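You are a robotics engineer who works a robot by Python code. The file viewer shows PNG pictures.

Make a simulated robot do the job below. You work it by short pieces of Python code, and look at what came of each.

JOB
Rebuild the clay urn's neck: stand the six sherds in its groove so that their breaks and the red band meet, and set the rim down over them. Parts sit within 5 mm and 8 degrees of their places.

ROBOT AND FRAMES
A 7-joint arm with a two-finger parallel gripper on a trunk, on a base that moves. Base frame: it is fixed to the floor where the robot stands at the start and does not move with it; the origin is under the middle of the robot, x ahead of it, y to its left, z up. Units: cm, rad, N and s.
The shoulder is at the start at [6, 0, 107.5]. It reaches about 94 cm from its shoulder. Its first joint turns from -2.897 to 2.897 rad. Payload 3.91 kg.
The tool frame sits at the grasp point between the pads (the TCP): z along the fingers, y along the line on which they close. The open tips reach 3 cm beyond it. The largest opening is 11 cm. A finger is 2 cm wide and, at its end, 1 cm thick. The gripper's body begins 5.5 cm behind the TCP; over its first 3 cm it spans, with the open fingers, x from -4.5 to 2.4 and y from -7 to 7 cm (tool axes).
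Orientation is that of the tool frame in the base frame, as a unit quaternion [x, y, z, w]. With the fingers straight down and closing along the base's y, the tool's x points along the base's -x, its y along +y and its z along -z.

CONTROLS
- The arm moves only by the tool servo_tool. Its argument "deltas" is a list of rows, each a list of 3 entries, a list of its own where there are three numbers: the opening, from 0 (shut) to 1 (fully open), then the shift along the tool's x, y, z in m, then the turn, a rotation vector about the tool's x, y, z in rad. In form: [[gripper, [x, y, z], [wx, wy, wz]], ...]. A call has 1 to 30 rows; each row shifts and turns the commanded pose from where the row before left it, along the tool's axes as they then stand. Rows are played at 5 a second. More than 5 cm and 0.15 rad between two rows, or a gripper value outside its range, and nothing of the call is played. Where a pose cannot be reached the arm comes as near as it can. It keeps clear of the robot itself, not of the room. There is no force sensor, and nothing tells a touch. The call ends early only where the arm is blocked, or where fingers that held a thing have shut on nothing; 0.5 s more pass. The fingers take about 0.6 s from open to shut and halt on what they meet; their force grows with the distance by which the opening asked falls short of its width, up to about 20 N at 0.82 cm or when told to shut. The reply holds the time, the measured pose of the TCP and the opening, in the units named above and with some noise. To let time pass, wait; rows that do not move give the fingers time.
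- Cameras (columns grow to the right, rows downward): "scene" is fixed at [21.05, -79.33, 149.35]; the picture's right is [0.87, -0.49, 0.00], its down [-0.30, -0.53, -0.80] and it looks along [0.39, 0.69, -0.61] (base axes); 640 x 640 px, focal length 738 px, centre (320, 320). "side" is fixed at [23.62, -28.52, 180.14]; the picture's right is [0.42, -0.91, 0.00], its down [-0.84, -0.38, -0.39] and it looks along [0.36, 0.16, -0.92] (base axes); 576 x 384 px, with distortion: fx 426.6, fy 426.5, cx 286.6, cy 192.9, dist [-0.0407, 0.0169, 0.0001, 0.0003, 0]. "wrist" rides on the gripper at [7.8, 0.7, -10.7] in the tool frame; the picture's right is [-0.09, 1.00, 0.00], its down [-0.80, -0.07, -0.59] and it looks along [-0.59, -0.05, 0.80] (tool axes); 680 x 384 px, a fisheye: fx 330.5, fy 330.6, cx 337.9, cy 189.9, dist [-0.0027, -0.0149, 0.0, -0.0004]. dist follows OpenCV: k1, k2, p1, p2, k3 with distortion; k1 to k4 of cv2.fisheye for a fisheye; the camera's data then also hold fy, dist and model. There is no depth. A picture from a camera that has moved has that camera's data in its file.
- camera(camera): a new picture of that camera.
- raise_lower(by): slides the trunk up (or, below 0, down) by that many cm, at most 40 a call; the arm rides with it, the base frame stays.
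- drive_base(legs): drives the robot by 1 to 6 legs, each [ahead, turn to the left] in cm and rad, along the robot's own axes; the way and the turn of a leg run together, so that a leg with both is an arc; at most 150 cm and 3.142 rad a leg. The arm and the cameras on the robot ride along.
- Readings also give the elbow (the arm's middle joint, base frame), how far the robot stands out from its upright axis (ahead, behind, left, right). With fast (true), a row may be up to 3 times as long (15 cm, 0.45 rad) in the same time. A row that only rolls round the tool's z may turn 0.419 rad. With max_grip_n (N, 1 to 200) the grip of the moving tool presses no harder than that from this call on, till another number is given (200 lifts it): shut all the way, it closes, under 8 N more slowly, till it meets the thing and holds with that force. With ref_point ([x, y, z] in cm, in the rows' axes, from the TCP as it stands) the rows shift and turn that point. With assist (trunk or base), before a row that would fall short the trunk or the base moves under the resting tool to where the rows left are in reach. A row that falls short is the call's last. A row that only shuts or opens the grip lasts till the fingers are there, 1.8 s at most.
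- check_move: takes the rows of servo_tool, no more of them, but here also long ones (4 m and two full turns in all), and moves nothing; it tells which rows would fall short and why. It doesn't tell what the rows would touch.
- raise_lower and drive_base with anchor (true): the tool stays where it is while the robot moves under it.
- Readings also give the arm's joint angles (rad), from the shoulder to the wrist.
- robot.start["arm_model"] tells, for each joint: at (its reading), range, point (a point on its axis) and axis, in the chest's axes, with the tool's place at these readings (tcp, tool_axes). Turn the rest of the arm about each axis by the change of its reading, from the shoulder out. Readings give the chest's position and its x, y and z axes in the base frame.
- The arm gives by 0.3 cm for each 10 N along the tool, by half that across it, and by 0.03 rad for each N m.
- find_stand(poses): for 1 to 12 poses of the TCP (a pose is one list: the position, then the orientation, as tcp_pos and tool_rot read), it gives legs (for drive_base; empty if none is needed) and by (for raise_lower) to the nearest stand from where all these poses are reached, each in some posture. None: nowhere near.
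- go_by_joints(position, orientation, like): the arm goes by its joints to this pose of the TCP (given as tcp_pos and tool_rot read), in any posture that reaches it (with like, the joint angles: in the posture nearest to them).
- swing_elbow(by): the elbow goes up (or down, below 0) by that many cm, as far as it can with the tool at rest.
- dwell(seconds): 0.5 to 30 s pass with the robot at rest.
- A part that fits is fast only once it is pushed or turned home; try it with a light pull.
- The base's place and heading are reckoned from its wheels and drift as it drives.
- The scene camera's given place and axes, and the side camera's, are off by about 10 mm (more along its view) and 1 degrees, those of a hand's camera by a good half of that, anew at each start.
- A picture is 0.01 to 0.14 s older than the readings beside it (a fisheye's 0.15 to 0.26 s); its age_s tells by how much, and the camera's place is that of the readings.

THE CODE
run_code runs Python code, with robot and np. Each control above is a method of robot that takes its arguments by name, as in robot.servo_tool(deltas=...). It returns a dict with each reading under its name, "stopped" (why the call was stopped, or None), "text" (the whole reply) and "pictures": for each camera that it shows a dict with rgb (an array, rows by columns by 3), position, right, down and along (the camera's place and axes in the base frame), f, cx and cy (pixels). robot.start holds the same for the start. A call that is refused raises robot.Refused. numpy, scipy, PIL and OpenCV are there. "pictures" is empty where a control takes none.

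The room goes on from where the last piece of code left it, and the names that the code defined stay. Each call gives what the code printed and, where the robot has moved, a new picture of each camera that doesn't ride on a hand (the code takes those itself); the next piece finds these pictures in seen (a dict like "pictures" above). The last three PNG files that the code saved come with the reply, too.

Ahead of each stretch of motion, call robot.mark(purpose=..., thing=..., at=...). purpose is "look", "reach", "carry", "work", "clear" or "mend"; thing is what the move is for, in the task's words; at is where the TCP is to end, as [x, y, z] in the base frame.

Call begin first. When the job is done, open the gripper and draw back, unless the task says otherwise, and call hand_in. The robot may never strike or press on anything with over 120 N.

Request:
begin()

```text
The code runs in /workdir/runs/start0.
time: 0.0
tcp_pos: [22.39, -26.13, 115.46]
tool_rot: [0.0, 1.0, 0.0, 0.0]
finger_gap: 11.0
joint angles: [0.281, -0.227, -0.62, 2.131, -0.14, 1.199, -0.836]
elbow: [-0.1, -0.29, 145.2]
trunk travel left (down, up): [-52.0, 9.0]
robot x, y, heading: [-0.03, 0.07, 0.005]
stands out: [27.9, 25.0, 25.8, 33.1]
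chest position: [0.02, 0.02, 107.42]
chest axes: [[1.0, 0.0, 0.0], [0.0, 1.0, 0.0], [0.0, 0.0, 1.0]]
at 0 s; pictures: scene, side
```

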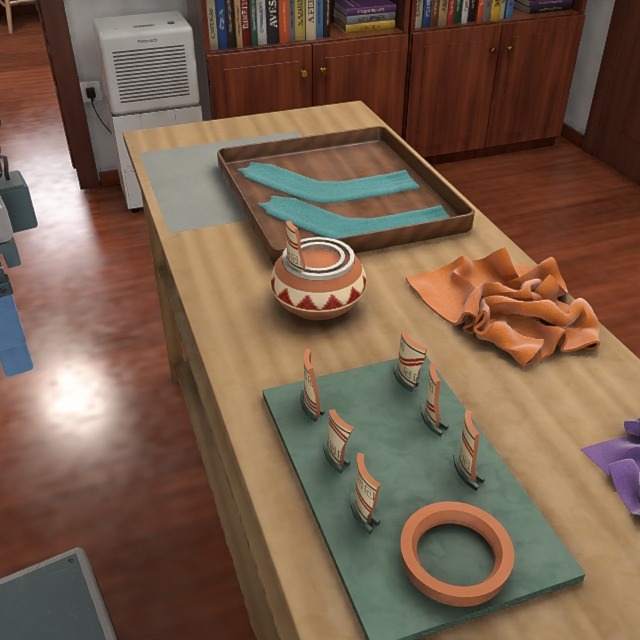

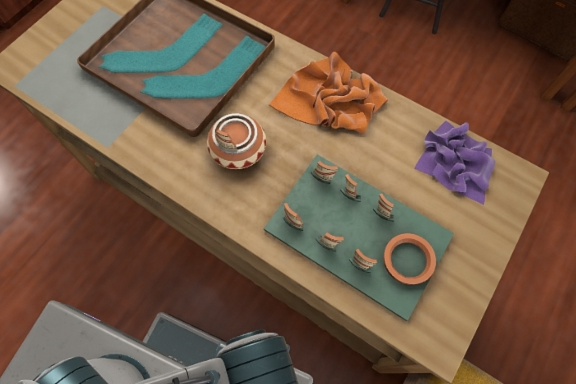

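```python
from PIL import Image
import cv2, os
print(robot.start.keys())
for k,v in robot.start.items():
    if k not in('pictures',): print(k, v)
P=robot.start['pictures']
for k,v in P.items():
    print(k,{a:b for a,b in v.items() if a!='rgb'})
def crop(pic,box,s,name):
    im=Image.fromarray(pic['rgb'] if isinstance(pic,dict) else pic).crop(box)
    im=im.resize((im.width*s,im.height*s),Image.BICUBIC); im.save(name)
crop(P['scene'],(260,205,380,325),8,'a.png')
crop(P['scene'],(280,320,520,560),4,'b.png')
crop(P['side'],(195,100,445,300),4,'c.png')
```

```text
dict_keys(['stopped', 'text', 'time', 'tcp_pos', 'tool_rot', 'finger_gap', 'joint angles', 'elbow', 'trunk travel left (down, up)', 'robot x, y, heading', 'stands out', 'chest position', 'chest axes', 'pictures', 'arm_model'])
stopped None
text time: 0.0
tcp_pos: [22.39, -26.13, 115.46]
tool_rot: [0.0, 1.0, 0.0, 0.0]
finger_gap: 11.0
joint angles: [0.281, -0.227, -0.62, 2.131, -0.14, 1.199, -0.836]
elbow: [-0.1, -0.29, 145.2]
trunk travel left (down, up): [-52.0, 9.0]
robot x, y, heading: [-0.03, 0.07, 0.005]
stands out: [27.9, 25.0, 25.8, 33.1]
chest position: [0.02, 0.02, 107.42]
chest axes: [[1.0, 0.0, 0.0], [0.0, 1.0, 0.0], [0.0, 0.0, 1.0]]
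time 0.0
tcp_pos [22.39, -26.13, 115.46]
tool_rot [0.0, 1.0, 0.0, 0.0]
finger_gap 11.0
joint angles [0.281, -0.227, -0.62, 2.131, -0.14, 1.199, -0.836]
elbow [-0.1, -0.29, 145.2]
trunk travel left (down, up) [-52.0, 9.0]
robot x, y, heading [-0.03, 0.07, 0.005]
stands out [27.9, 25.0, 25.8, 33.1]
chest position [0.02, 0.02, 107.42]
chest axes [[1.0, 0.0, 0.0], [0.0, 1.0, 0.0], [0.0, 0.0, 1.0]]
arm_model {'at': [0.28082, -0.22654, -0.61942, 2.13157, -0.14032, 1.19904, -0.83671], 'range': [[-2.86234, 2.86234], [-1.46608, 2.05949], [-2.56563, 2.56563], [0.03491, 2.56563], [-2.86234, 2.86234], [-2.00713, 2.00713], [-3.00197, 3.00197]], 'point': [[6.0, 0.0, -15.99], [6.0, 0.0, 0.01], [3.54, 0.71, 11.11], [0.08, -0.58, 37.73], [7.58, -9.69, 37.14], [22.43, -26.15, 28.5], [22.43, -26.15, 21.5]], 'axis': [[0.0, 0.0, -1.0], [0.2772, 0.9608, 0.0], [-0.2158, 0.0623, 0.9745], [0.7693, 0.6254, 0.1304], [0.624, -0.6918, -0.3634], [0.7426, 0.6698, 0.0001], [0.0, 0.0001, -1.0]], 'slides': [False, False, False, False, False, False, False], 'tcp': [22.43, -26.15, 8.0], 'tool_axes': [[-1.0, 0.0001, 0.0], [0.0001, 1.0, 0.0001], [0.0, 0.0001, -1.0]]}
scene {'position': array([ 21.05, -79.33, 149.35]), 'right': array([ 0.8723, -0.4889,  0.    ]), 'down': array([-0.2963, -0.5287, -0.7954]), 'along': array([ 0.3889,  0.6939, -0.6061]), 'f': 738.1, 'cx': 320.0, 'cy': 320.0, 'age_s': 0.07}
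wrist {'position': array([ 14.68, -25.29, 126.27]), 'right': array([ 0.0885,  0.9961, -0.0024]), 'down': array([ 0.8012, -0.0697,  0.5944]), 'along': array([ 0.5919, -0.0545, -0.8042]), 'f': 330.5, 'cx': 337.9, 'cy': 189.9, 'fy': 330.6, 'dist': array([-0.0027, -0.0149,  0.    , -0.0004]), 'model': 'fisheye', 'age_s': 0.219}
side {'position': array([ 23.62, -28.52, 180.14]), 'right': array([ 0.4166, -0.9091,  0.    ]), 'down': array([-0.8356, -0.3829, -0.394 ]), 'along': array([ 0.3582,  0.1641, -0.9191]), 'f': 426.6, 'cx': 286.6, 'cy': 192.9, 'fy': 426.5, 'dist': array([-0.0407,  0.0169,  0.0001,  0.0003,  0.    ]), 'model': 'radial', 'age_s': 0.089}
at 0 s; pictures: a.png, b.png, c.png
```

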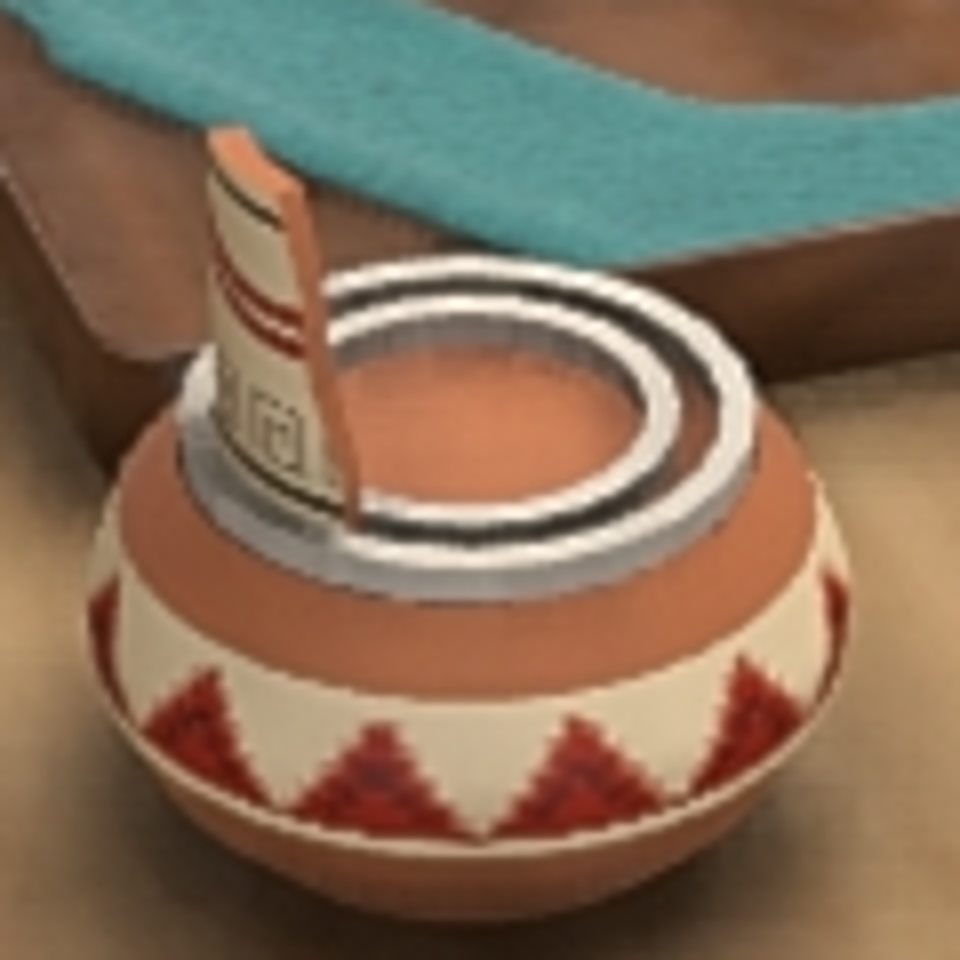

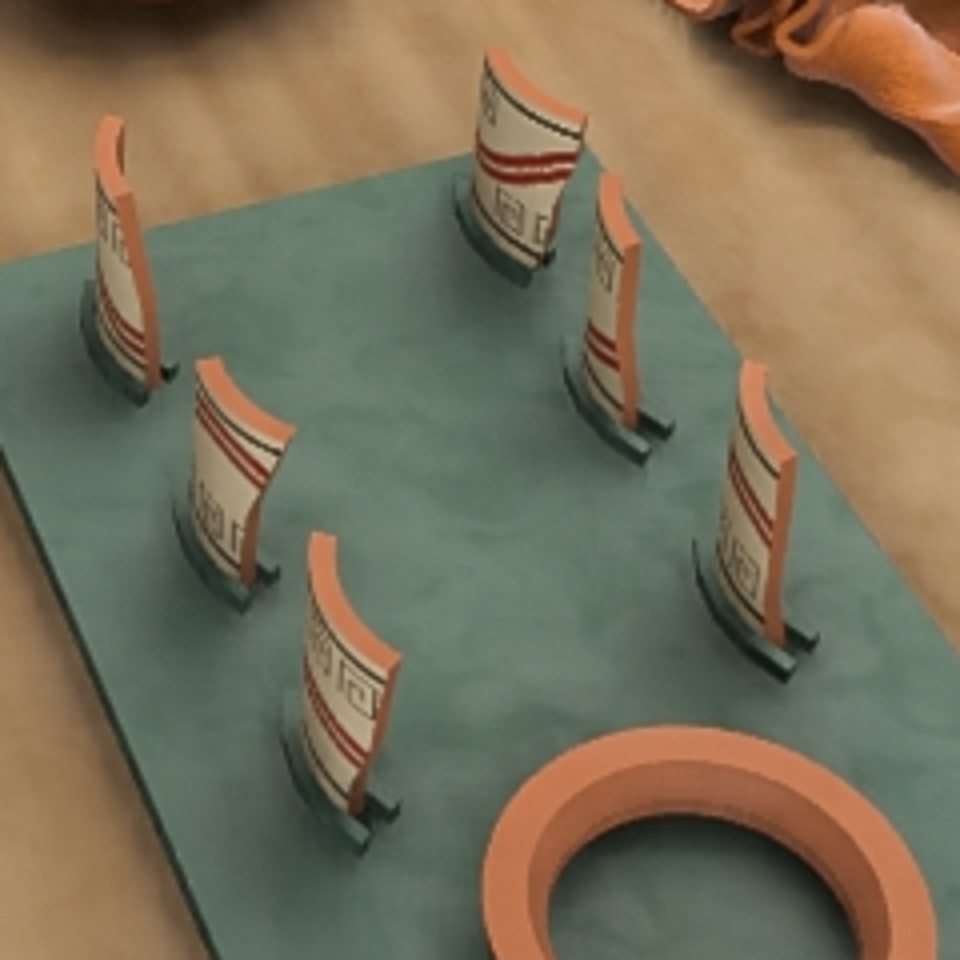

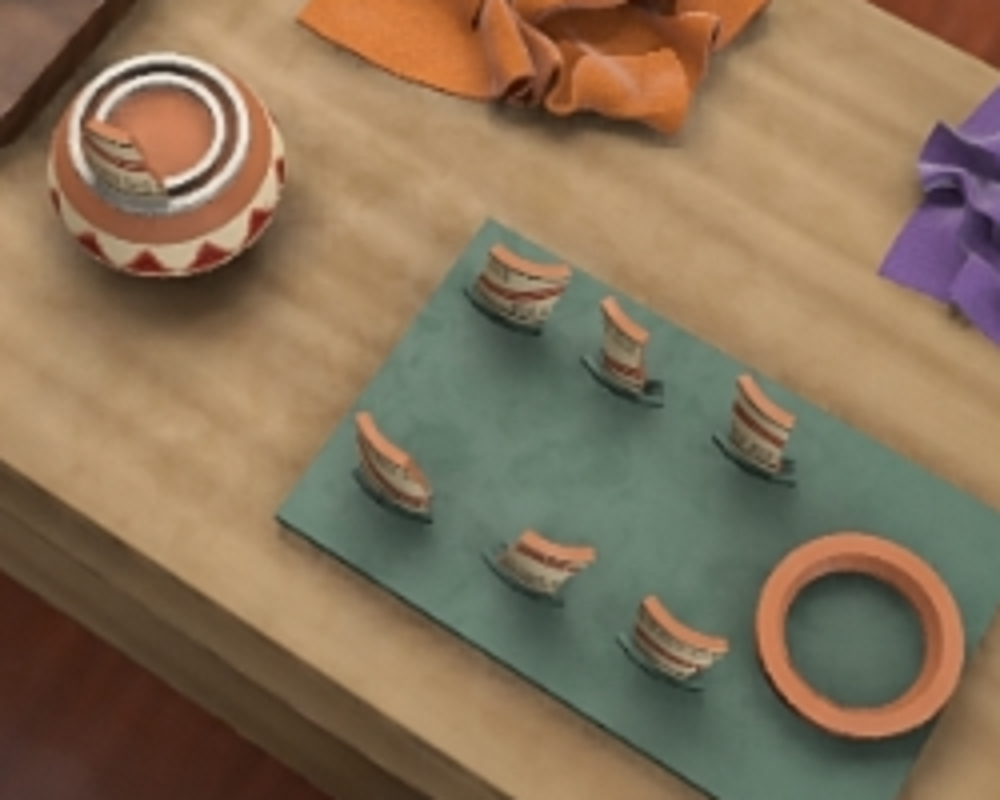

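```python
r=robot.camera(camera='wrist'); W0=r['pictures']['wrist']
print(r['text'])
crop(W0,(0,0,680,384),2,'a.png')
def ray(pic,uv):
    uv=np.atleast_2d(np.array(uv,float))
    K=np.array([[pic['f'],0,pic['cx']],[0,pic.get('fy',pic['f']),pic['cy']],[0,0,1]])
    if pic.get('model')=='fisheye':
        n=cv2.fisheye.undistortPoints(uv[:,None,:],K,np.array(pic['dist']))[:,0]
    elif pic.get('model')=='radial':
        n=cv2.undistortPoints(uv[:,None,:],K,np.array(pic['dist']))[:,0]
    else:
        n=(uv-[pic['cx'],pic['cy']])/pic['f']
    d=n[:,:1]*pic['right']+n[:,1:]*pic['down']+pic['along']
    return d/np.linalg.norm(d,axis=1,keepdims=True)
def proj(pic,X):
    X=np.atleast_2d(np.array(X,float))-pic['position']
    c=np.stack([X@pic['right'],X@pic['down'],X@pic['along']],1)
    x=c[:,0]/c[:,2]; y=c[:,1]/c[:,2]
    if pic.get('model')=='fisheye':
        rr=np.hypot(c[:,0],c[:,1])+1e-12; th=np.arctan2(rr,c[:,2]); k=pic['dist']
        td=th*(1+k[0]*th**2+k[1]*th**4+k[2]*th**6+k[3]*th**8)
        x=c[:,0]/rr*td; y=c[:,1]/rr*td
    elif pic.get('model')=='radial':
        k=pic['dist']; r2=x*x+y*y; f=1+k[0]*r2+k[1]*r2**2+k[4]*r2**3
        x,y=x*f+2*k[2]*x*y+k[3]*(r2+2*x*x), y*f+k[2]*(r2+2*y*y)+2*k[3]*x*y
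    return np.stack([x*pic['f']+pic['cx'],y*pic.get('fy',pic['f'])+pic['cy']],1)
def tri(obs):
    A=np.zeros((3,3));b=np.zeros(3)
    for p,uv in obs:
        d=ray(p,uv)[0];M=np.eye(3)-np.outer(d,d);A+=M;b+=M@p['position']
    X=np.linalg.solve(A,b)
    return X,[np.round(proj(p,X)[0]-uv,1) for p,uv in obs]
def onz(pic,uv,z):
    d=ray(pic,uv); return pic['position']+d*((z-pic['position'][2])/d[:,2:])
S=P['scene'];D=P['side']
for n,a,b in [('mat nl',(263,391),(264.5,229)),('mat fr',(584,574),(453,234)),('mat fl',(428,357),(317.5,154.5)),('ring',(457.5,546),(410,258.5)),('urn',(318.5,256),(235,132.5)),('fixedtop',(292,225),(222,132)),('table',(360,100),(0,0))]:
    print(n,tri([(S,a),(D,b)]))
```

```text
taken
mat nl (array([51.4060579 , -9.57081607, 79.42279805]), [array([ 2.1, -0.9]), array([-0.7,  1.1])])
mat fr (array([ 69.49117337, -52.51150154,  79.16956126]), [array([ 4.9, -2.2]), array([-1.6,  1.7])])
mat fl (array([ 77.16630461, -13.04545986,  77.52043288]), [array([ 1.7, -0.8]), array([-0.6,  0.8])])
ring (array([ 58.22041604, -44.31835892,  81.83018138]), [array([ 4.3, -2. ]), array([-1.3,  1.7])])
urn (array([69.45724293,  7.05179585, 86.7555146 ]), [array([ 1.5, -0.7]), array([-0.6,  0.8])])
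fixedtop (array([65.03692571,  7.35960249, 93.44191415]), [array([ 1.4, -0.6]), array([-0.5,  0.8])])
table (array([ 80.02235755,  48.03655693, 105.06493338]), [array([-97.8, -44.9]), array([96.2, -0.7])])
at 0 s; pictures: a.png
```

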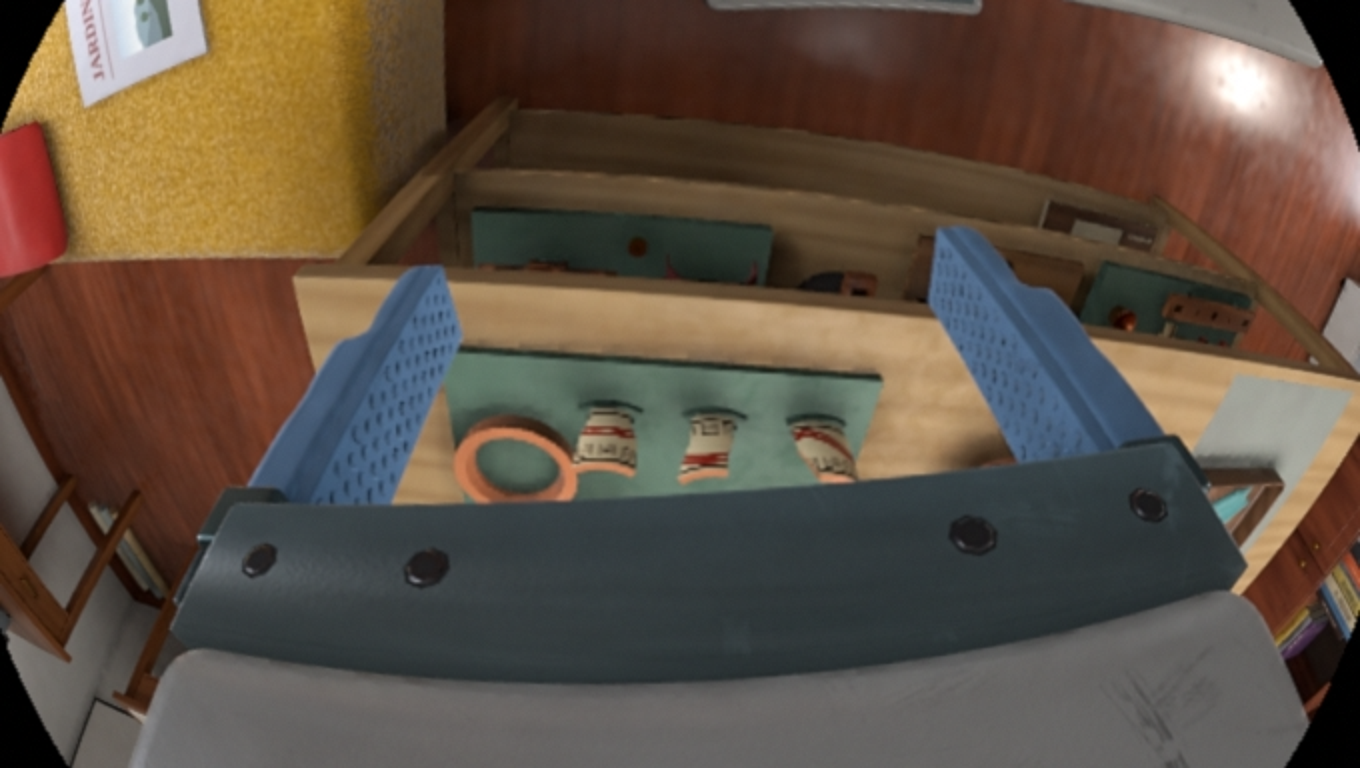

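```python
def avg(cam,n=6):
    ps=[robot.camera(camera=cam)['pictures'][cam] for i in range(n)]
    p=dict(ps[-1]); p['rgbf']=np.mean([q['rgb'].astype(np.float32) for q in ps],0); p['rgb']=np.clip(p['rgbf']+.5,0,255).astype(np.uint8)
    for k in ('position','right','down','along'):
        p[k]=np.mean([q[k] for q in ps],0)
    p['sd']=np.std([q['position'] for q in ps],0)
    return p
S0=avg('scene',8);D0=avg('side',8);W0=avg('wrist',8)
print(W0['position'],W0['sd'],S0['sd'])
r=robot.camera(camera='wrist');print(r.keys())
def crop(pic,box,s,name=None,rot=False):
    im=Image.fromarray(pic['rgb'] if isinstance(pic,dict) else pic).crop(box)
    im=im.resize((int(im.width*s),int(im.height*s)),Image.LANCZOS)
    if rot: im=im.rotate(180)
    if name: im.save(name)
    return im
crop(W0,(275,190,445,255),8,'a.png',True)
crop(S0,(385,325,495,495),7,'b.png')
crop(D0,(275,155,405,280),8,'c.png')
```

```text
[ 14.68 -25.29 126.27] [3.55271368e-15 3.55271368e-15 0.00000000e+00] [0. 0. 0.]
dict_keys(['stopped', 'text', 'taken', 'pictures'])
at 0 s; pictures: a.png, b.png, c.png
```

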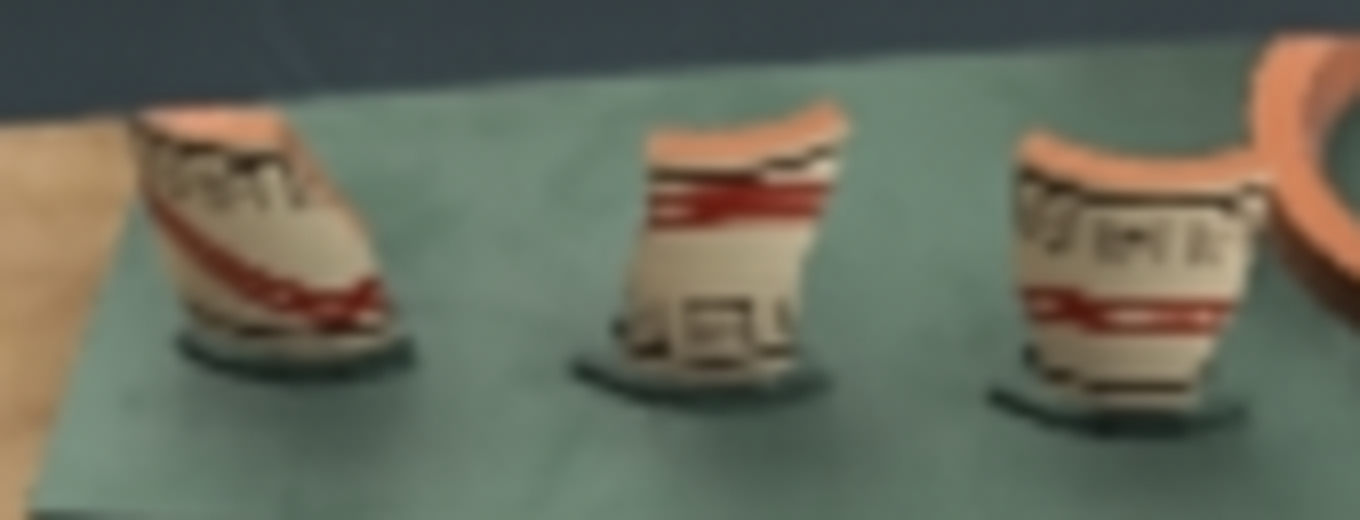

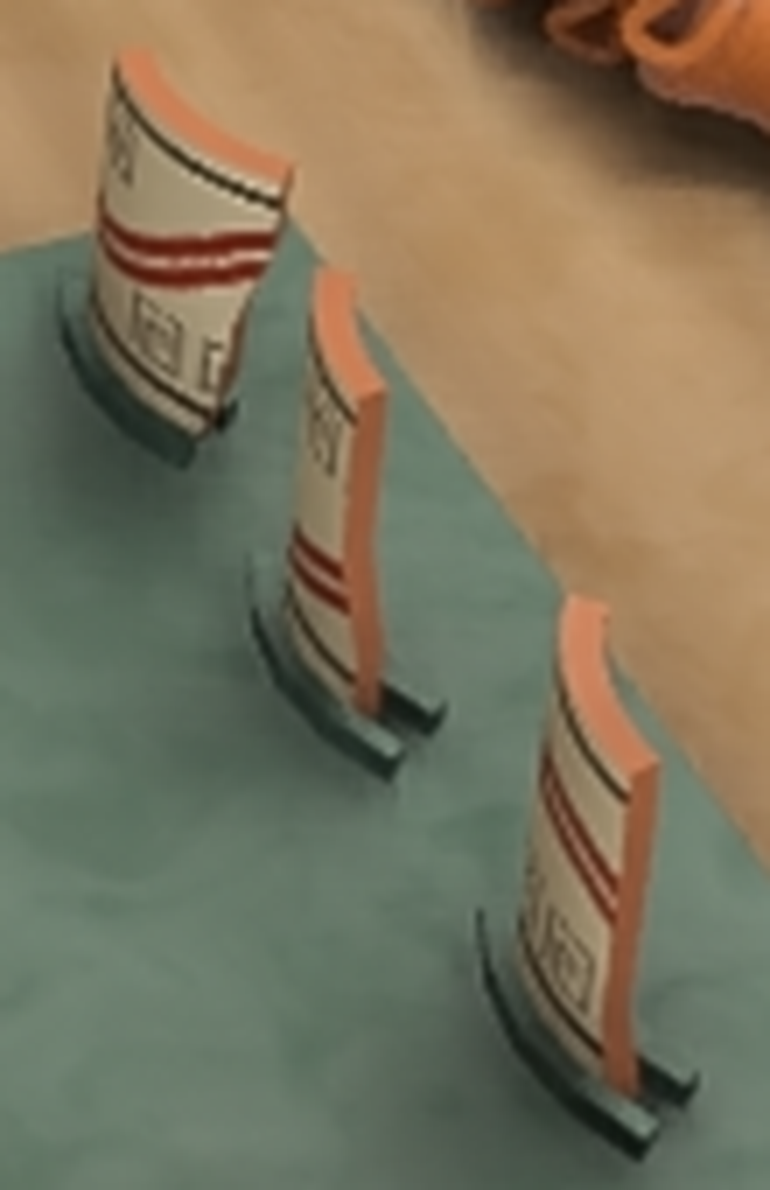

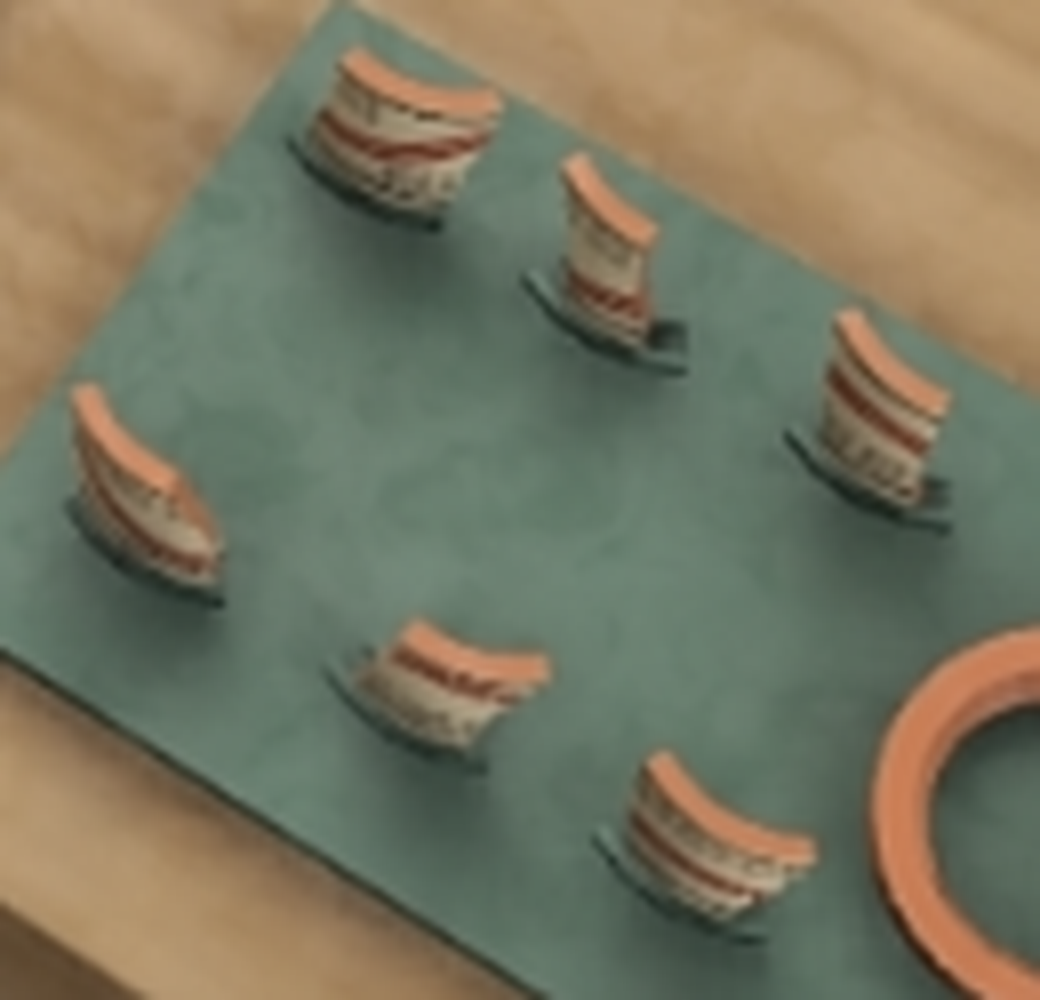

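```python
from scipy.spatial.transform import Rotation as Rot, Slerp
from scipy.optimize import least_squares
print(onz(D0,[(0,82),(200,219),(469,378),(549,173)],78))
print(onz(W0,[(148,138),(400,153),(679,190)],78))
print(onz(S0,[(124,132),(301,639)],78))
tops={}
for n,a,b in [('A',(306,360),(290.5,211)),('B',(338.5,421),(335,237.5)),('C',(364.5,472),(365.5,258)),('D',(412,342),(327,167)),('E',(433,373),(351,180.5)),('F',(469,424),(386,201))]:
    X,e=tri([(S0,a),(D0,b)]);tops[n]=X;print(n,X.round(1),e)
def Rz(psi):
    p=np.radians(psi);x=np.array([np.cos(p),np.sin(p),0]);z=np.array([0,0,-1.]);return np.stack([x,np.cross(z,x),z],1)
def q(psi): return list(Rot.from_matrix(Rz(psi)).as_quat())
poses=[list(tops['F'])+q(270),list(tops['F']+[0,0,18])+q(270),list(tops['D'])+q(280),[74,7,103]+q(245),[74,7,94]+q(245),[58,-44,82]+q(180)]
print(robot.find_stand(poses=[[float(x) for x in p] for p in poses])['text'])
crop(D0,(0,200,400,384),3,'a.png')
crop(D0,(200,105,275,175),13,'b.png')
crop(S0,(275,213,365,290),12,'c.png')
```

```text
[[ 60.5317248   82.69639726  78.        ]
 [ 47.68439375   6.73080024  78.        ]
 [ 39.63721783 -65.71808636  78.        ]
 [ 98.17751513 -72.09985048  78.        ]]
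[[ 35.39494421 -62.22301434  78.        ]
 [ 43.34611816 -17.33948159  78.        ]
 [ 59.39126717  76.48763577  78.        ]]
[[ 62.20323187  90.1377412   78.        ]
 [ 38.95669681 -43.42562354  78.        ]]
A [ 55.7 -14.6  87.1] [array([ 2.8, -1.3]), array([-1. ,  1.4])]
B [ 53.8 -26.4  87.3] [array([ 4.3, -2. ]), array([-1.4,  2. ])]
C [ 52.4 -34.4  87.1] [array([ 4. , -1.8]), array([-1.2,  1.8])]
D [ 70.1 -17.9  86.7] [array([ 2.2, -1.1]), array([-0.8,  1.1])]
E [ 68.9 -24.5  86.8] [array([ 3.5, -1.7]), array([-1.3,  1.6])]
F [ 67.3 -33.9  86.8] [array([ 4.3, -2.1]), array([-1.5,  1.9])]
legs: [[0.0, -0.464], [16.77, 0.0], [0.0, 0.464]]
by: 0.0
at 0 s; pictures: scene, side, a.png, b.png, c.png
```

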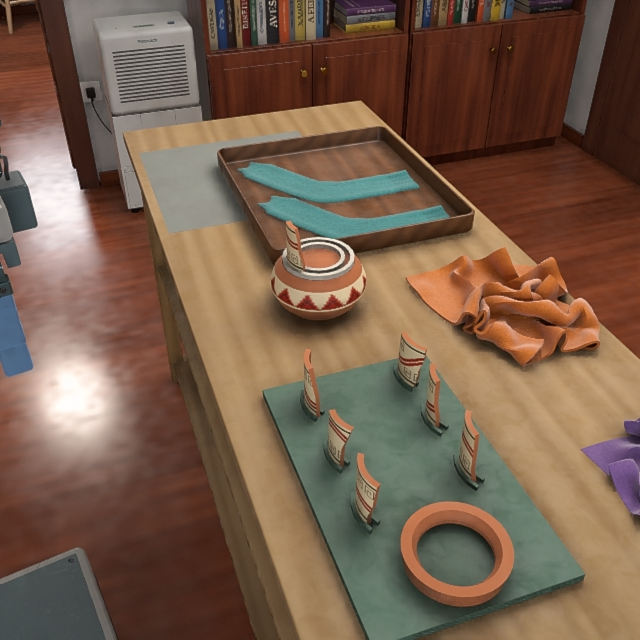

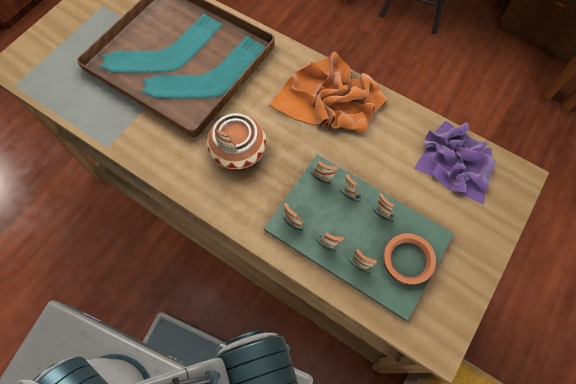

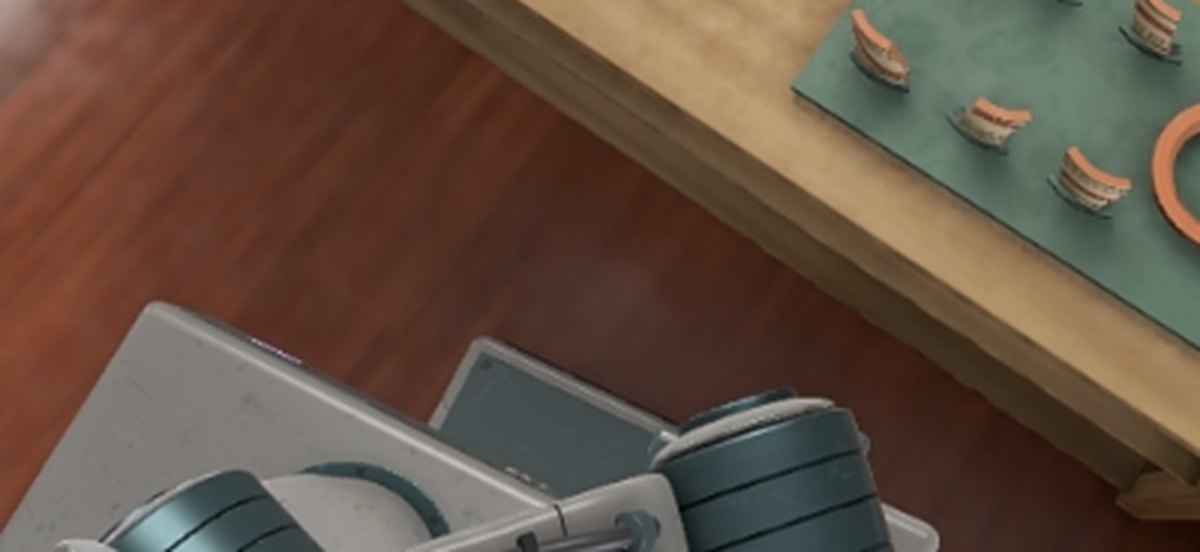

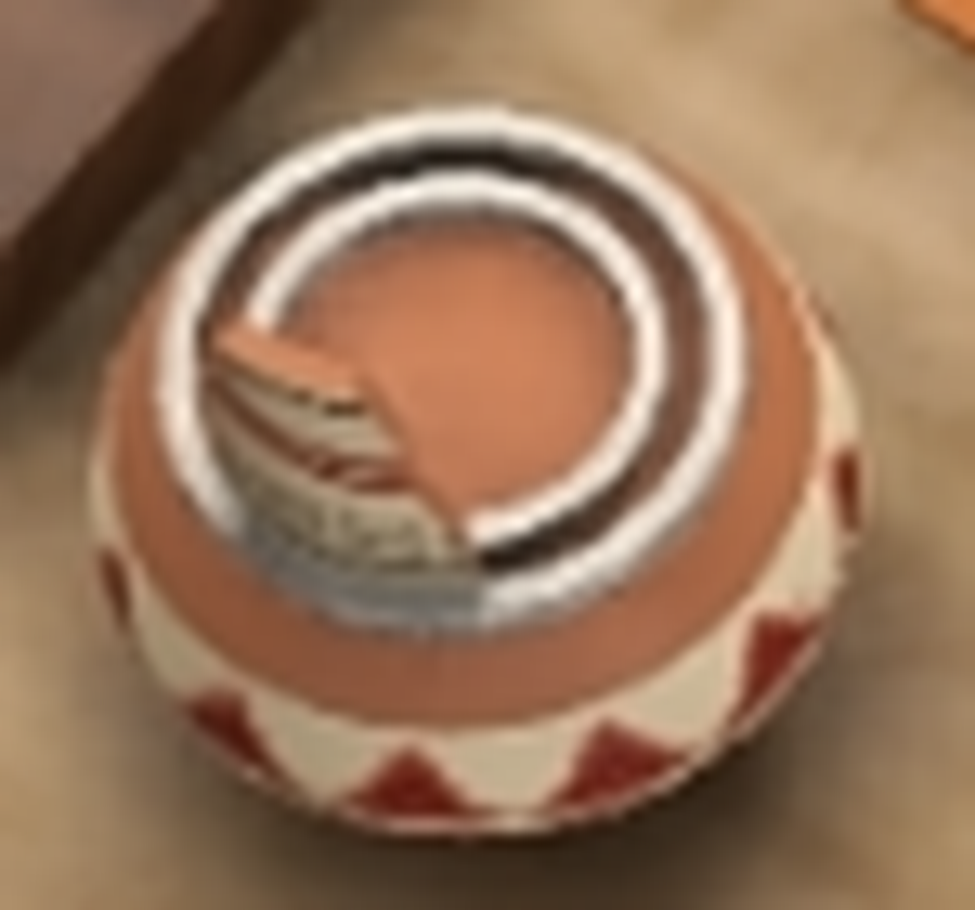

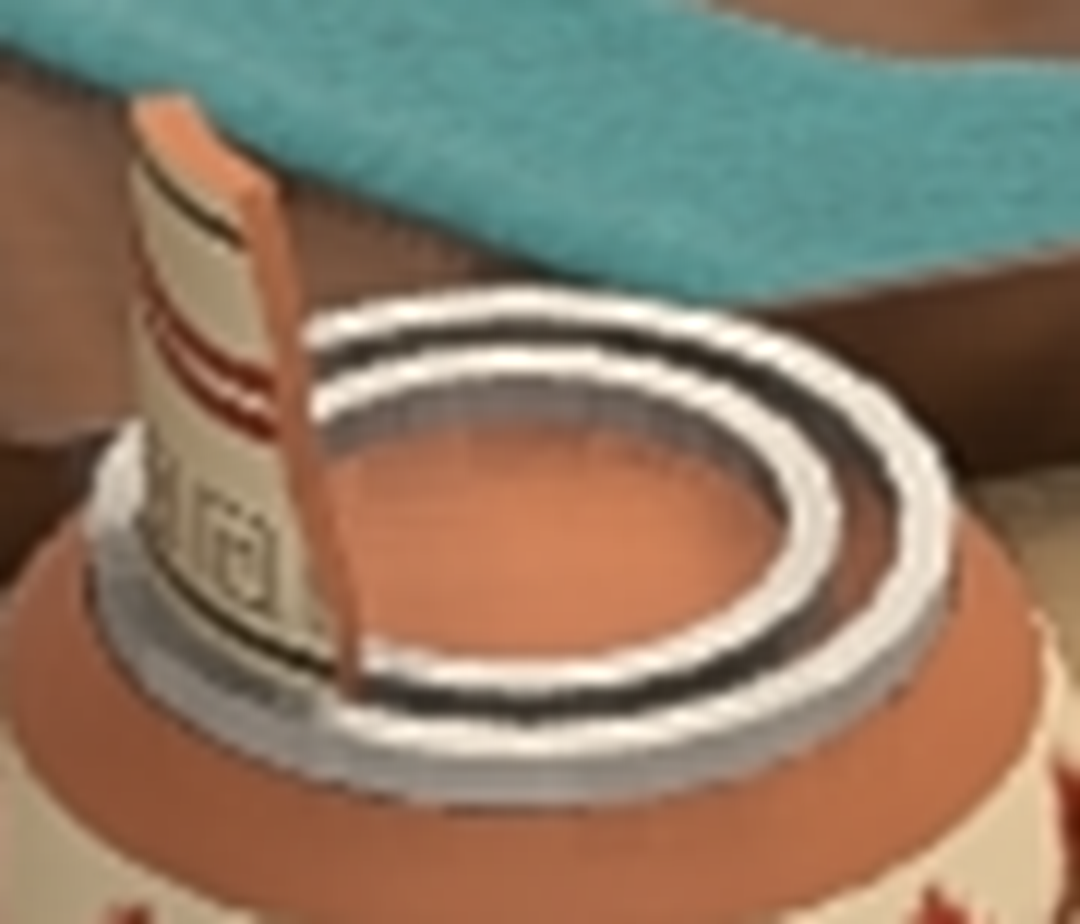

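```python
print(tri([(S0,(81,549)),(D0,(311,374))]))
print(tri([(W0,(490,6)),(D0,(161,313))]))
for z in (25,30,35): print(onz(D0,[(161,313),(311,374)],z))
AM=robot.start['arm_model']
def fk(qq):
    T=np.eye(4)
    for a,p,ax,qi in zip(AM['at'],AM['point'],AM['axis'],qq):
        ax=np.array(ax)/np.linalg.norm(ax);R=Rot.from_rotvec(ax*(qi-a)).as_matrix();M=np.eye(4);M[:3,:3]=R;M[:3,3]=np.array(p)-R@p;T=T@M
    return T[:3,:3]@AM['tcp']+T[:3,3], T[:3,:3]@np.array(AM['tool_axes']).T
def ik(p,R,q0,chest):
    f=lambda x:np.r_[fk(x)[0]+chest-p,30*Rot.from_matrix(fk(x)[1]@R.T).as_rotvec(),0.3*(x-q0)]
    lo,hi=np.array(AM['range']).T
    s=least_squares(f,q0,bounds=(lo,hi));return s.x,np.linalg.norm(s.fun[:6])
for dx in (10,13):
  q0=np.array(AM['at'])
  for p,psi in [((55,-24,100),180),((55.7,-14.6,87),90),((67,3,95),150),((69,-24.5,87),90),((71,3,95),195),((67,-34,87),270),((66,10,95),230),((70,-18,87),280),((73,10,104),125),((74,5,104),245),((58,-44,83),180)]:
    q0,e=ik(np.array(p),Rz(psi),q0,np.array([dx,0,107.4]));print(dx,p,psi,q0.round(2),round(e,2))
```

```text
(array([ 23.8390996 , -32.75271507,  91.68154943]), [array([19.4, -8.5]), array([-3.7,  9.3])])
(array([22.84474058, 20.11014619, 26.8118117 ]), [array([-0.9,  1.3]), array([-1.4,  0.9])])
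[[ 23.30383994  20.40038784  25.        ]
 [ 27.17478112 -35.92497701  25.        ]]
[[ 23.31402944  18.82373489  30.        ]
 [ 27.06021424 -35.68632235  30.        ]]
[[ 23.32421895  17.24708194  35.        ]
 [ 26.94564736 -35.44766768  35.        ]]
10 (55, -24, 100) 180 [ 0.23  0.4  -0.39  1.94  0.2   0.84 -0.73] 0.0
10 (55.7, -14.6, 87) 90 [-0.17  0.67 -0.64  2.12  0.75  0.58  0.56] 0.01
10 (67, 3, 95) 150 [-0.44  0.62 -0.51  1.79  0.39  0.84  0.26] 0.0
10 (69, -24.5, 87) 90 [ 0.03  0.95 -0.63  1.51  0.66  0.9   0.68] 0.0
10 (71, 3, 95) 195 [-0.22  0.66 -0.24  1.63  0.19  0.87 -0.35] 0.0
10 (67, -34, 87) 270 [ 0.65  0.92  0.1   1.37 -0.11  0.86 -2.09] 0.01
10 (66, 10, 95) 230 [-0.21  0.56 -0.02  1.79  0.02  0.79 -0.69] 0.01
10 (70, -18, 87) 280 [ 0.46  0.83  0.2   1.57 -0.22  0.76 -1.91] 0.01
10 (73, 10, 104) 125 [-0.38  0.63 -0.31  1.42  0.2   1.13  0.99] 0.01
10 (74, 5, 104) 245 [ 0.01  0.62  0.14  1.4  -0.09  1.13 -0.98] 0.01
10 (58, -44, 83) 180 [ 0.74  0.98 -0.11  1.39  0.13  0.78 -0.9 ] 0.0
13 (55, -24, 100) 180 [ 0.24  0.35 -0.41  2.02  0.19  0.81 -0.76] 0.0
13 (55.7, -14.6, 87) 90 [-0.16  0.63 -0.64  2.21  0.77  0.53  0.5 ] 0.01
13 (67, 3, 95) 150 [-0.47  0.56 -0.52  1.9   0.39  0.78  0.26] 0.0
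13 (69, -24.5, 87) 90 [ 0.03  0.9  -0.64  1.63  0.67  0.84  0.63] 0.0
13 (71, 3, 95) 195 [-0.24  0.6  -0.24  1.75  0.19  0.82 -0.35] 0.0
13 (67, -34, 87) 270 [ 0.69  0.86  0.11  1.49 -0.12  0.8  -2.1 ] 0.01
13 (66, 10, 95) 230 [-0.2   0.51  0.01  1.9  -0.01  0.74 -0.66] 0.01
13 (70, -18, 87) 280 [ 0.51  0.78  0.23  1.69 -0.26  0.7  -1.89] 0.01
13 (73, 10, 104) 125 [-0.35  0.54 -0.24  1.55  0.14  1.07  1.04] 0.01
13 (74, 5, 104) 245 [ 0.05  0.55  0.21  1.54 -0.12  1.07 -0.95] 0.01
13 (58, -44, 83) 180 [ 0.8   0.93 -0.07  1.49  0.09  0.73 -0.91] 0.0
at 0 s; pictures: none, as the robot has not moved
```

```python
robot.mark(purpose='reach',thing='first sherd',at=[32.4,-26.1,115.5])
r=robot.drive_base(legs=[[10.5,0]])
print(r['text'])
def pose(r): return np.array(r['tcp_pos']),Rot.from_quat(r['tool_rot']).as_matrix()
last=r
WP={}
def shot(name,n=4):
    p=avg('wrist',n); p['tcp'],p['R']=pose(last); p['gap']=last['finger_gap']; WP[name]=p
    Rc=np.stack([p['right'],p['down'],p['along']],1)
    print(name,'cam in tool',(p['R'].T@(p['position']-p['tcp'])).round(3),(p['R'].T@Rc).T.round(4).tolist())
    return p
p=shot('w1'); crop(p,(0,0,680,384),2,'a.png',True)
```

```text
time: 1.4
tcp_pos: [33.2, -26.1, 115.4]
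tool_rot: [-0.001, 1.0, 0.0, 0.0]
finger_gap: 11.0
joint angles: [0.281, -0.227, -0.62, 2.131, -0.14, 1.199, -0.836]
elbow: [10.91, -0.7, 145.28]
trunk travel left (down, up): [-52.0, 9.0]
robot x, y, heading: [10.78, -0.29, -0.002]
stands out: [28.0, 25.0, 25.8, 33.2]
chest position: [10.47, -0.07, 107.48]
chest axes: [[1.0, 0.0012, -0.0004], [-0.0012, 1.0, 0.0], [0.0004, 0.0, 1.0]]
w1 cam in tool [  7.778   0.796 -10.88 ] [[-0.0879, 0.9961, 0.0001], [-0.8014, -0.0707, -0.5941], [-0.5917, -0.0523, 0.8045]]
at 1 s; pictures: scene, side, a.png
```

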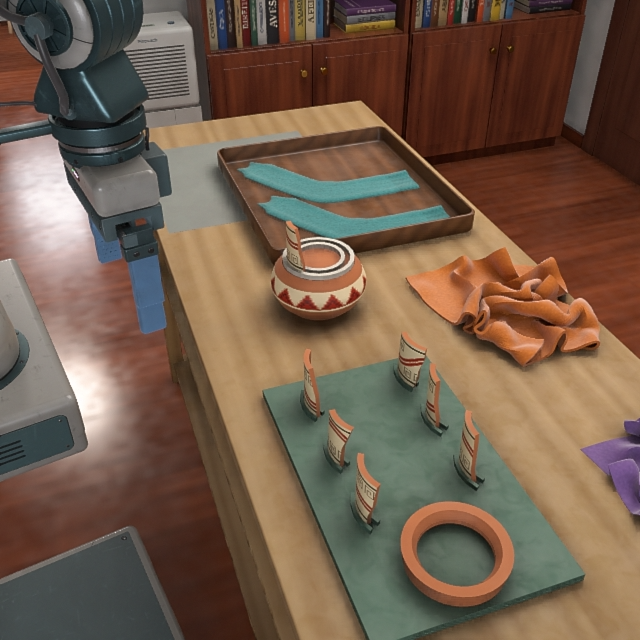

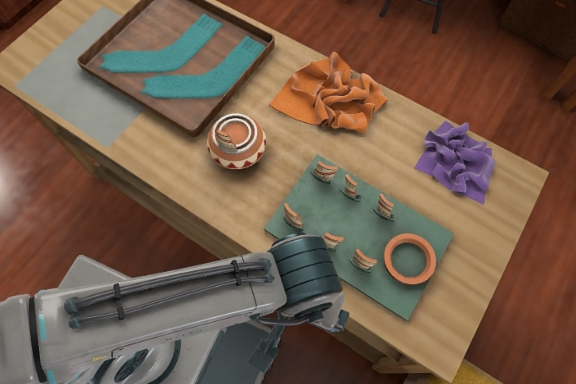

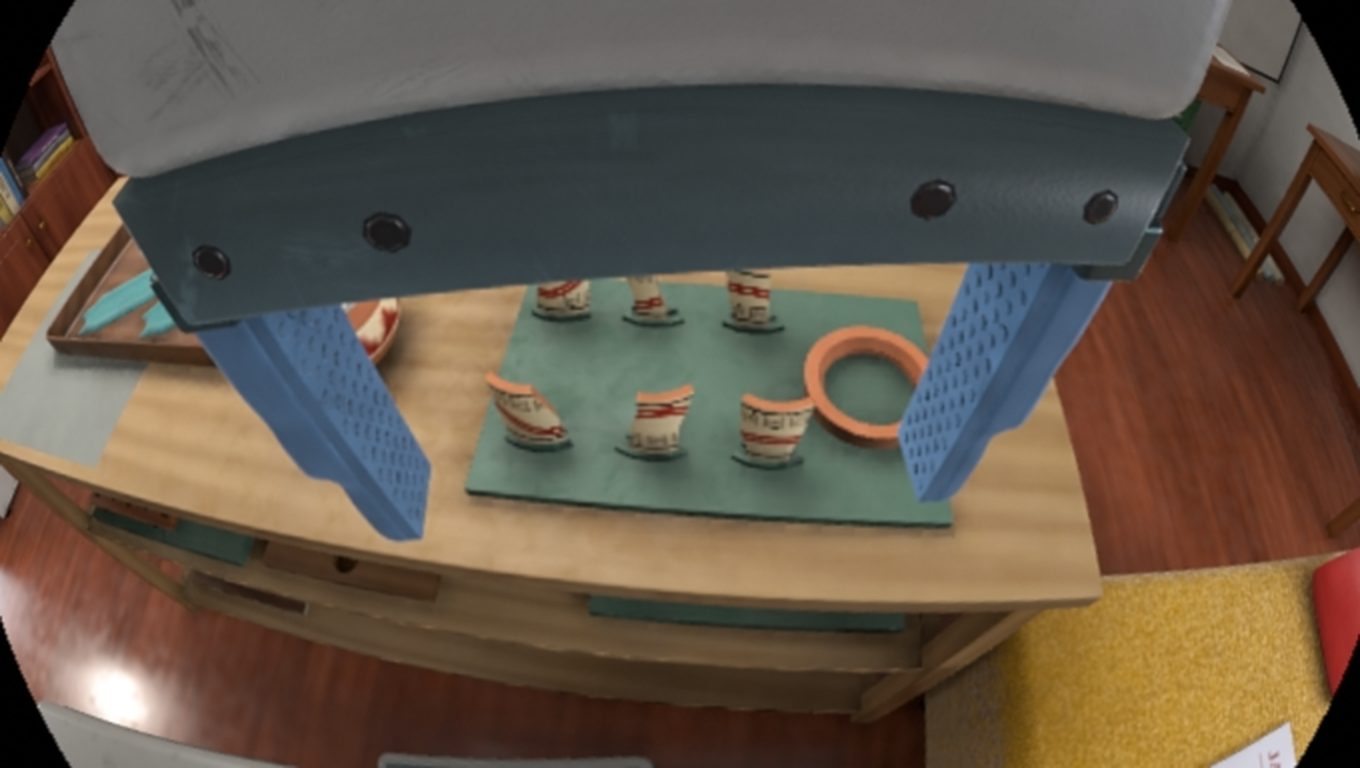

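```python
CAMP=np.array([7.76,0.78,-10.8]); CAMR=np.array([[-0.0879, 0.9961, 0.0001], [-0.8014, -0.0707, -0.5941], [-0.5917, -0.0523, 0.8045]]).T
CAMR=Rot.from_matrix(CAMR).as_matrix()
cmd={'p':np.array([33.2,-26.1,115.45]),'R':pose(last)[1],'g':1.0}
LOG=[]
def rows_from(path):
    p,R=cmd['p'],cmd['R'];rows=[]
    for (p2,R2,g) in path:
        rows.append([float(g),[float(x) for x in R.T@(p2-p)/100],[float(x) for x in Rot.from_matrix(R.T@R2).as_rotvec()]]);p,R=p2,R2
    return rows
def play(path,**kw):
    global last
    for i in range(0,len(path),30):
        part=path[i:i+30]
        last=robot.servo_tool(deltas=rows_from(part),**kw)
        cmd['p'],cmd['R'],cmd['g']=part[-1]
        p,R=pose(last)
        print('t',last['time'],'tcp',p,'err',(p-cmd['p']).round(2),'rot err deg',np.degrees(Rot.from_matrix(R@cmd['R'].T).as_rotvec()).round(2),'gap',last['finger_gap'],'stopped',last['stopped'])
        LOG.append((cmd['p'].copy(),cmd['R'].copy(),p,R))
        if last['stopped']: print(last['text']); raise RuntimeError('stopped')
    return last
def ease(n):
    t=np.arange(1,n+1)/n; return (1-np.cos(np.pi*t))/2
def line(p2,R2=None,g=None,v=3.5,w=0.13,n=None,frm=None):
    p,R,g0=frm if frm else (cmd['p'],cmd['R'],cmd['g'])
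    p2=np.array(p2,float);R2=R if R2 is None else R2;g=g0 if g is None else g
    rv=Rot.from_matrix(R2@R.T).as_rotvec()
    if n is None: n=max(1,int(np.ceil(np.pi/2*max(np.linalg.norm(p2-p)/v,np.linalg.norm(rv)/w))))
    return [(p+(p2-p)*s,Rot.from_rotvec(rv*s).as_matrix()@R,g0+(g-g0)*s) for s in ease(n)]
robot.mark(purpose='reach',thing='first sherd',at=[46,-24,100])
play(line([46,-24,100],Rz(180)))
print(last['text'])
p=shot('w2'); crop(p,(0,0,680,384),2,'a.png',True)
```

```text
t 3.8 tcp [ 46.06 -23.89 100.07] err [0.06 0.11 0.07] rot err deg [0.   0.   0.11] gap 11.0 stopped None
time: 3.8
tcp_pos: [46.06, -23.89, 100.07]
tool_rot: [-0.001, 1.0, 0.0, 0.0]
finger_gap: 11.0
joint angles: [0.211, 0.234, -0.527, 2.196, 0.171, 0.75, -0.852]
elbow: [27.75, -4.34, 143.84]
joints allow a turn about the tool's z of: [4.712, -2.269]
trunk travel left (down, up): [-52.0, 9.0]
robot x, y, heading: [10.79, -0.29, -0.002]
stands out: [41.2, 25.0, 25.8, 31.0]
chest position: [10.44, -0.07, 107.48]
chest axes: [[1.0, 0.0012, -0.0001], [-0.0012, 1.0, -0.0001], [0.0001, 0.0001, 1.0]]
w2 cam in tool [  7.788   0.826 -10.99 ] [[-0.0913, 0.9958, -0.0011], [-0.802, -0.0741, -0.5928], [-0.5904, -0.0532, 0.8054]]
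at 4 s; pictures: scene, side, a.png
```

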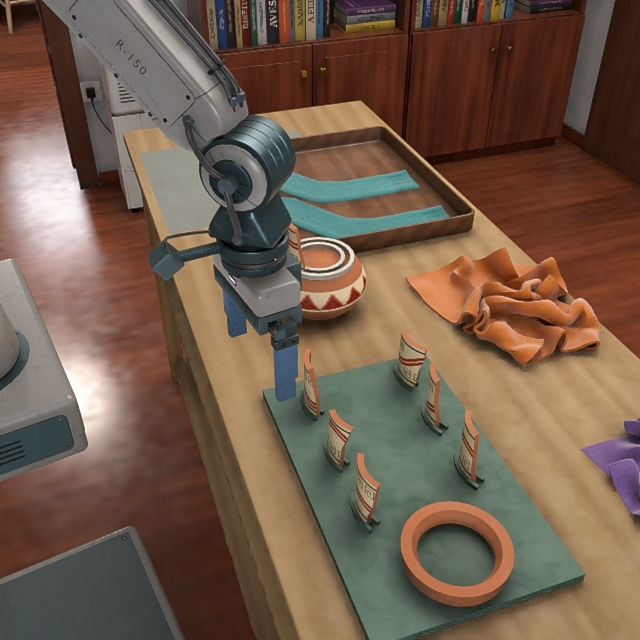

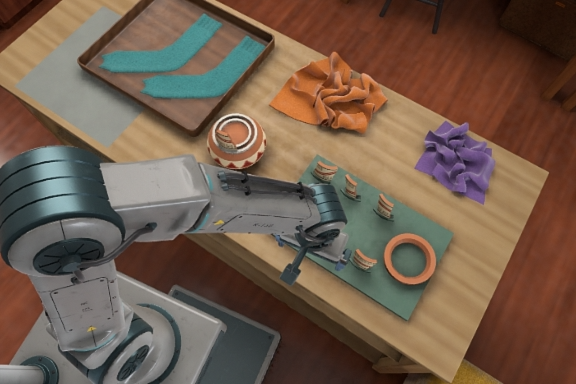

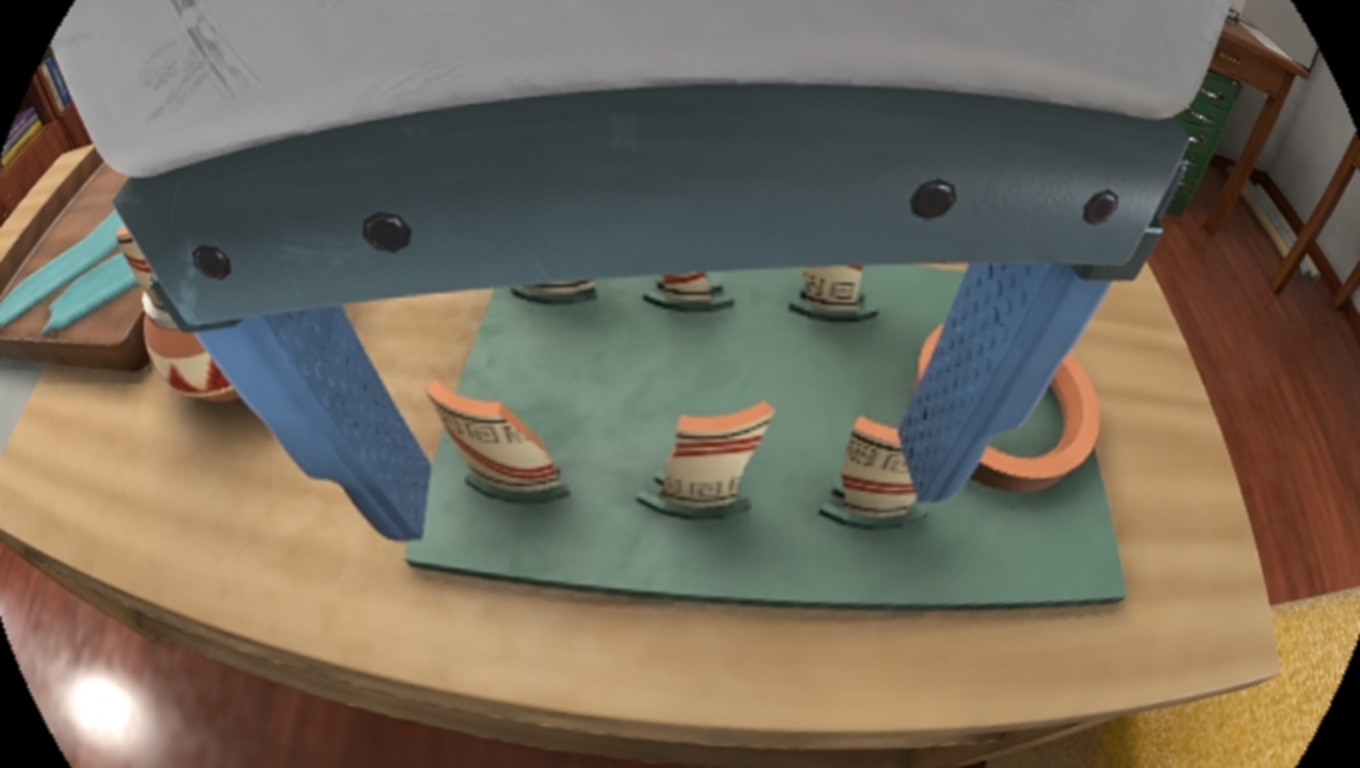

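```python
SC={'w2':dict(seen['scene'])}
robot.mark(purpose='reach',thing='first sherd',at=[57.5,-24,97])
play(line([57.5,-24,97],Rz(172)))
p=shot('w3'); crop(p,(0,0,680,384),2,'a.png',True)
for k,p in WP.items():
    Rc=np.stack([p['right'],p['down'],p['along']],1); Rt=Rc@CAMR.T
    print(k,p['position']-Rt@CAMP,p['tcp'])
```

```text
t 5.4 tcp [ 57.52 -23.72  96.97] err [ 0.02  0.28 -0.03] rot err deg [-0.21  0.24 -0.26] gap 11.0 stopped None
w3 cam in tool [  7.738   0.635 -10.824] [[-0.0871, 0.9962, -0.0027], [-0.8012, -0.0716, -0.594], [-0.592, -0.0497, 0.8044]]
w1 [ 33.18139013 -26.08427967 115.4793768 ] [ 33.2 -26.1 115.4]
w2 [ 46.01366959 -23.85575789 100.24746016] [ 46.06 -23.89 100.07]
w3 [ 57.53048361 -23.83276695  96.99463355] [ 57.52 -23.72  96.97]
at 5 s; pictures: scene, side, a.png
```

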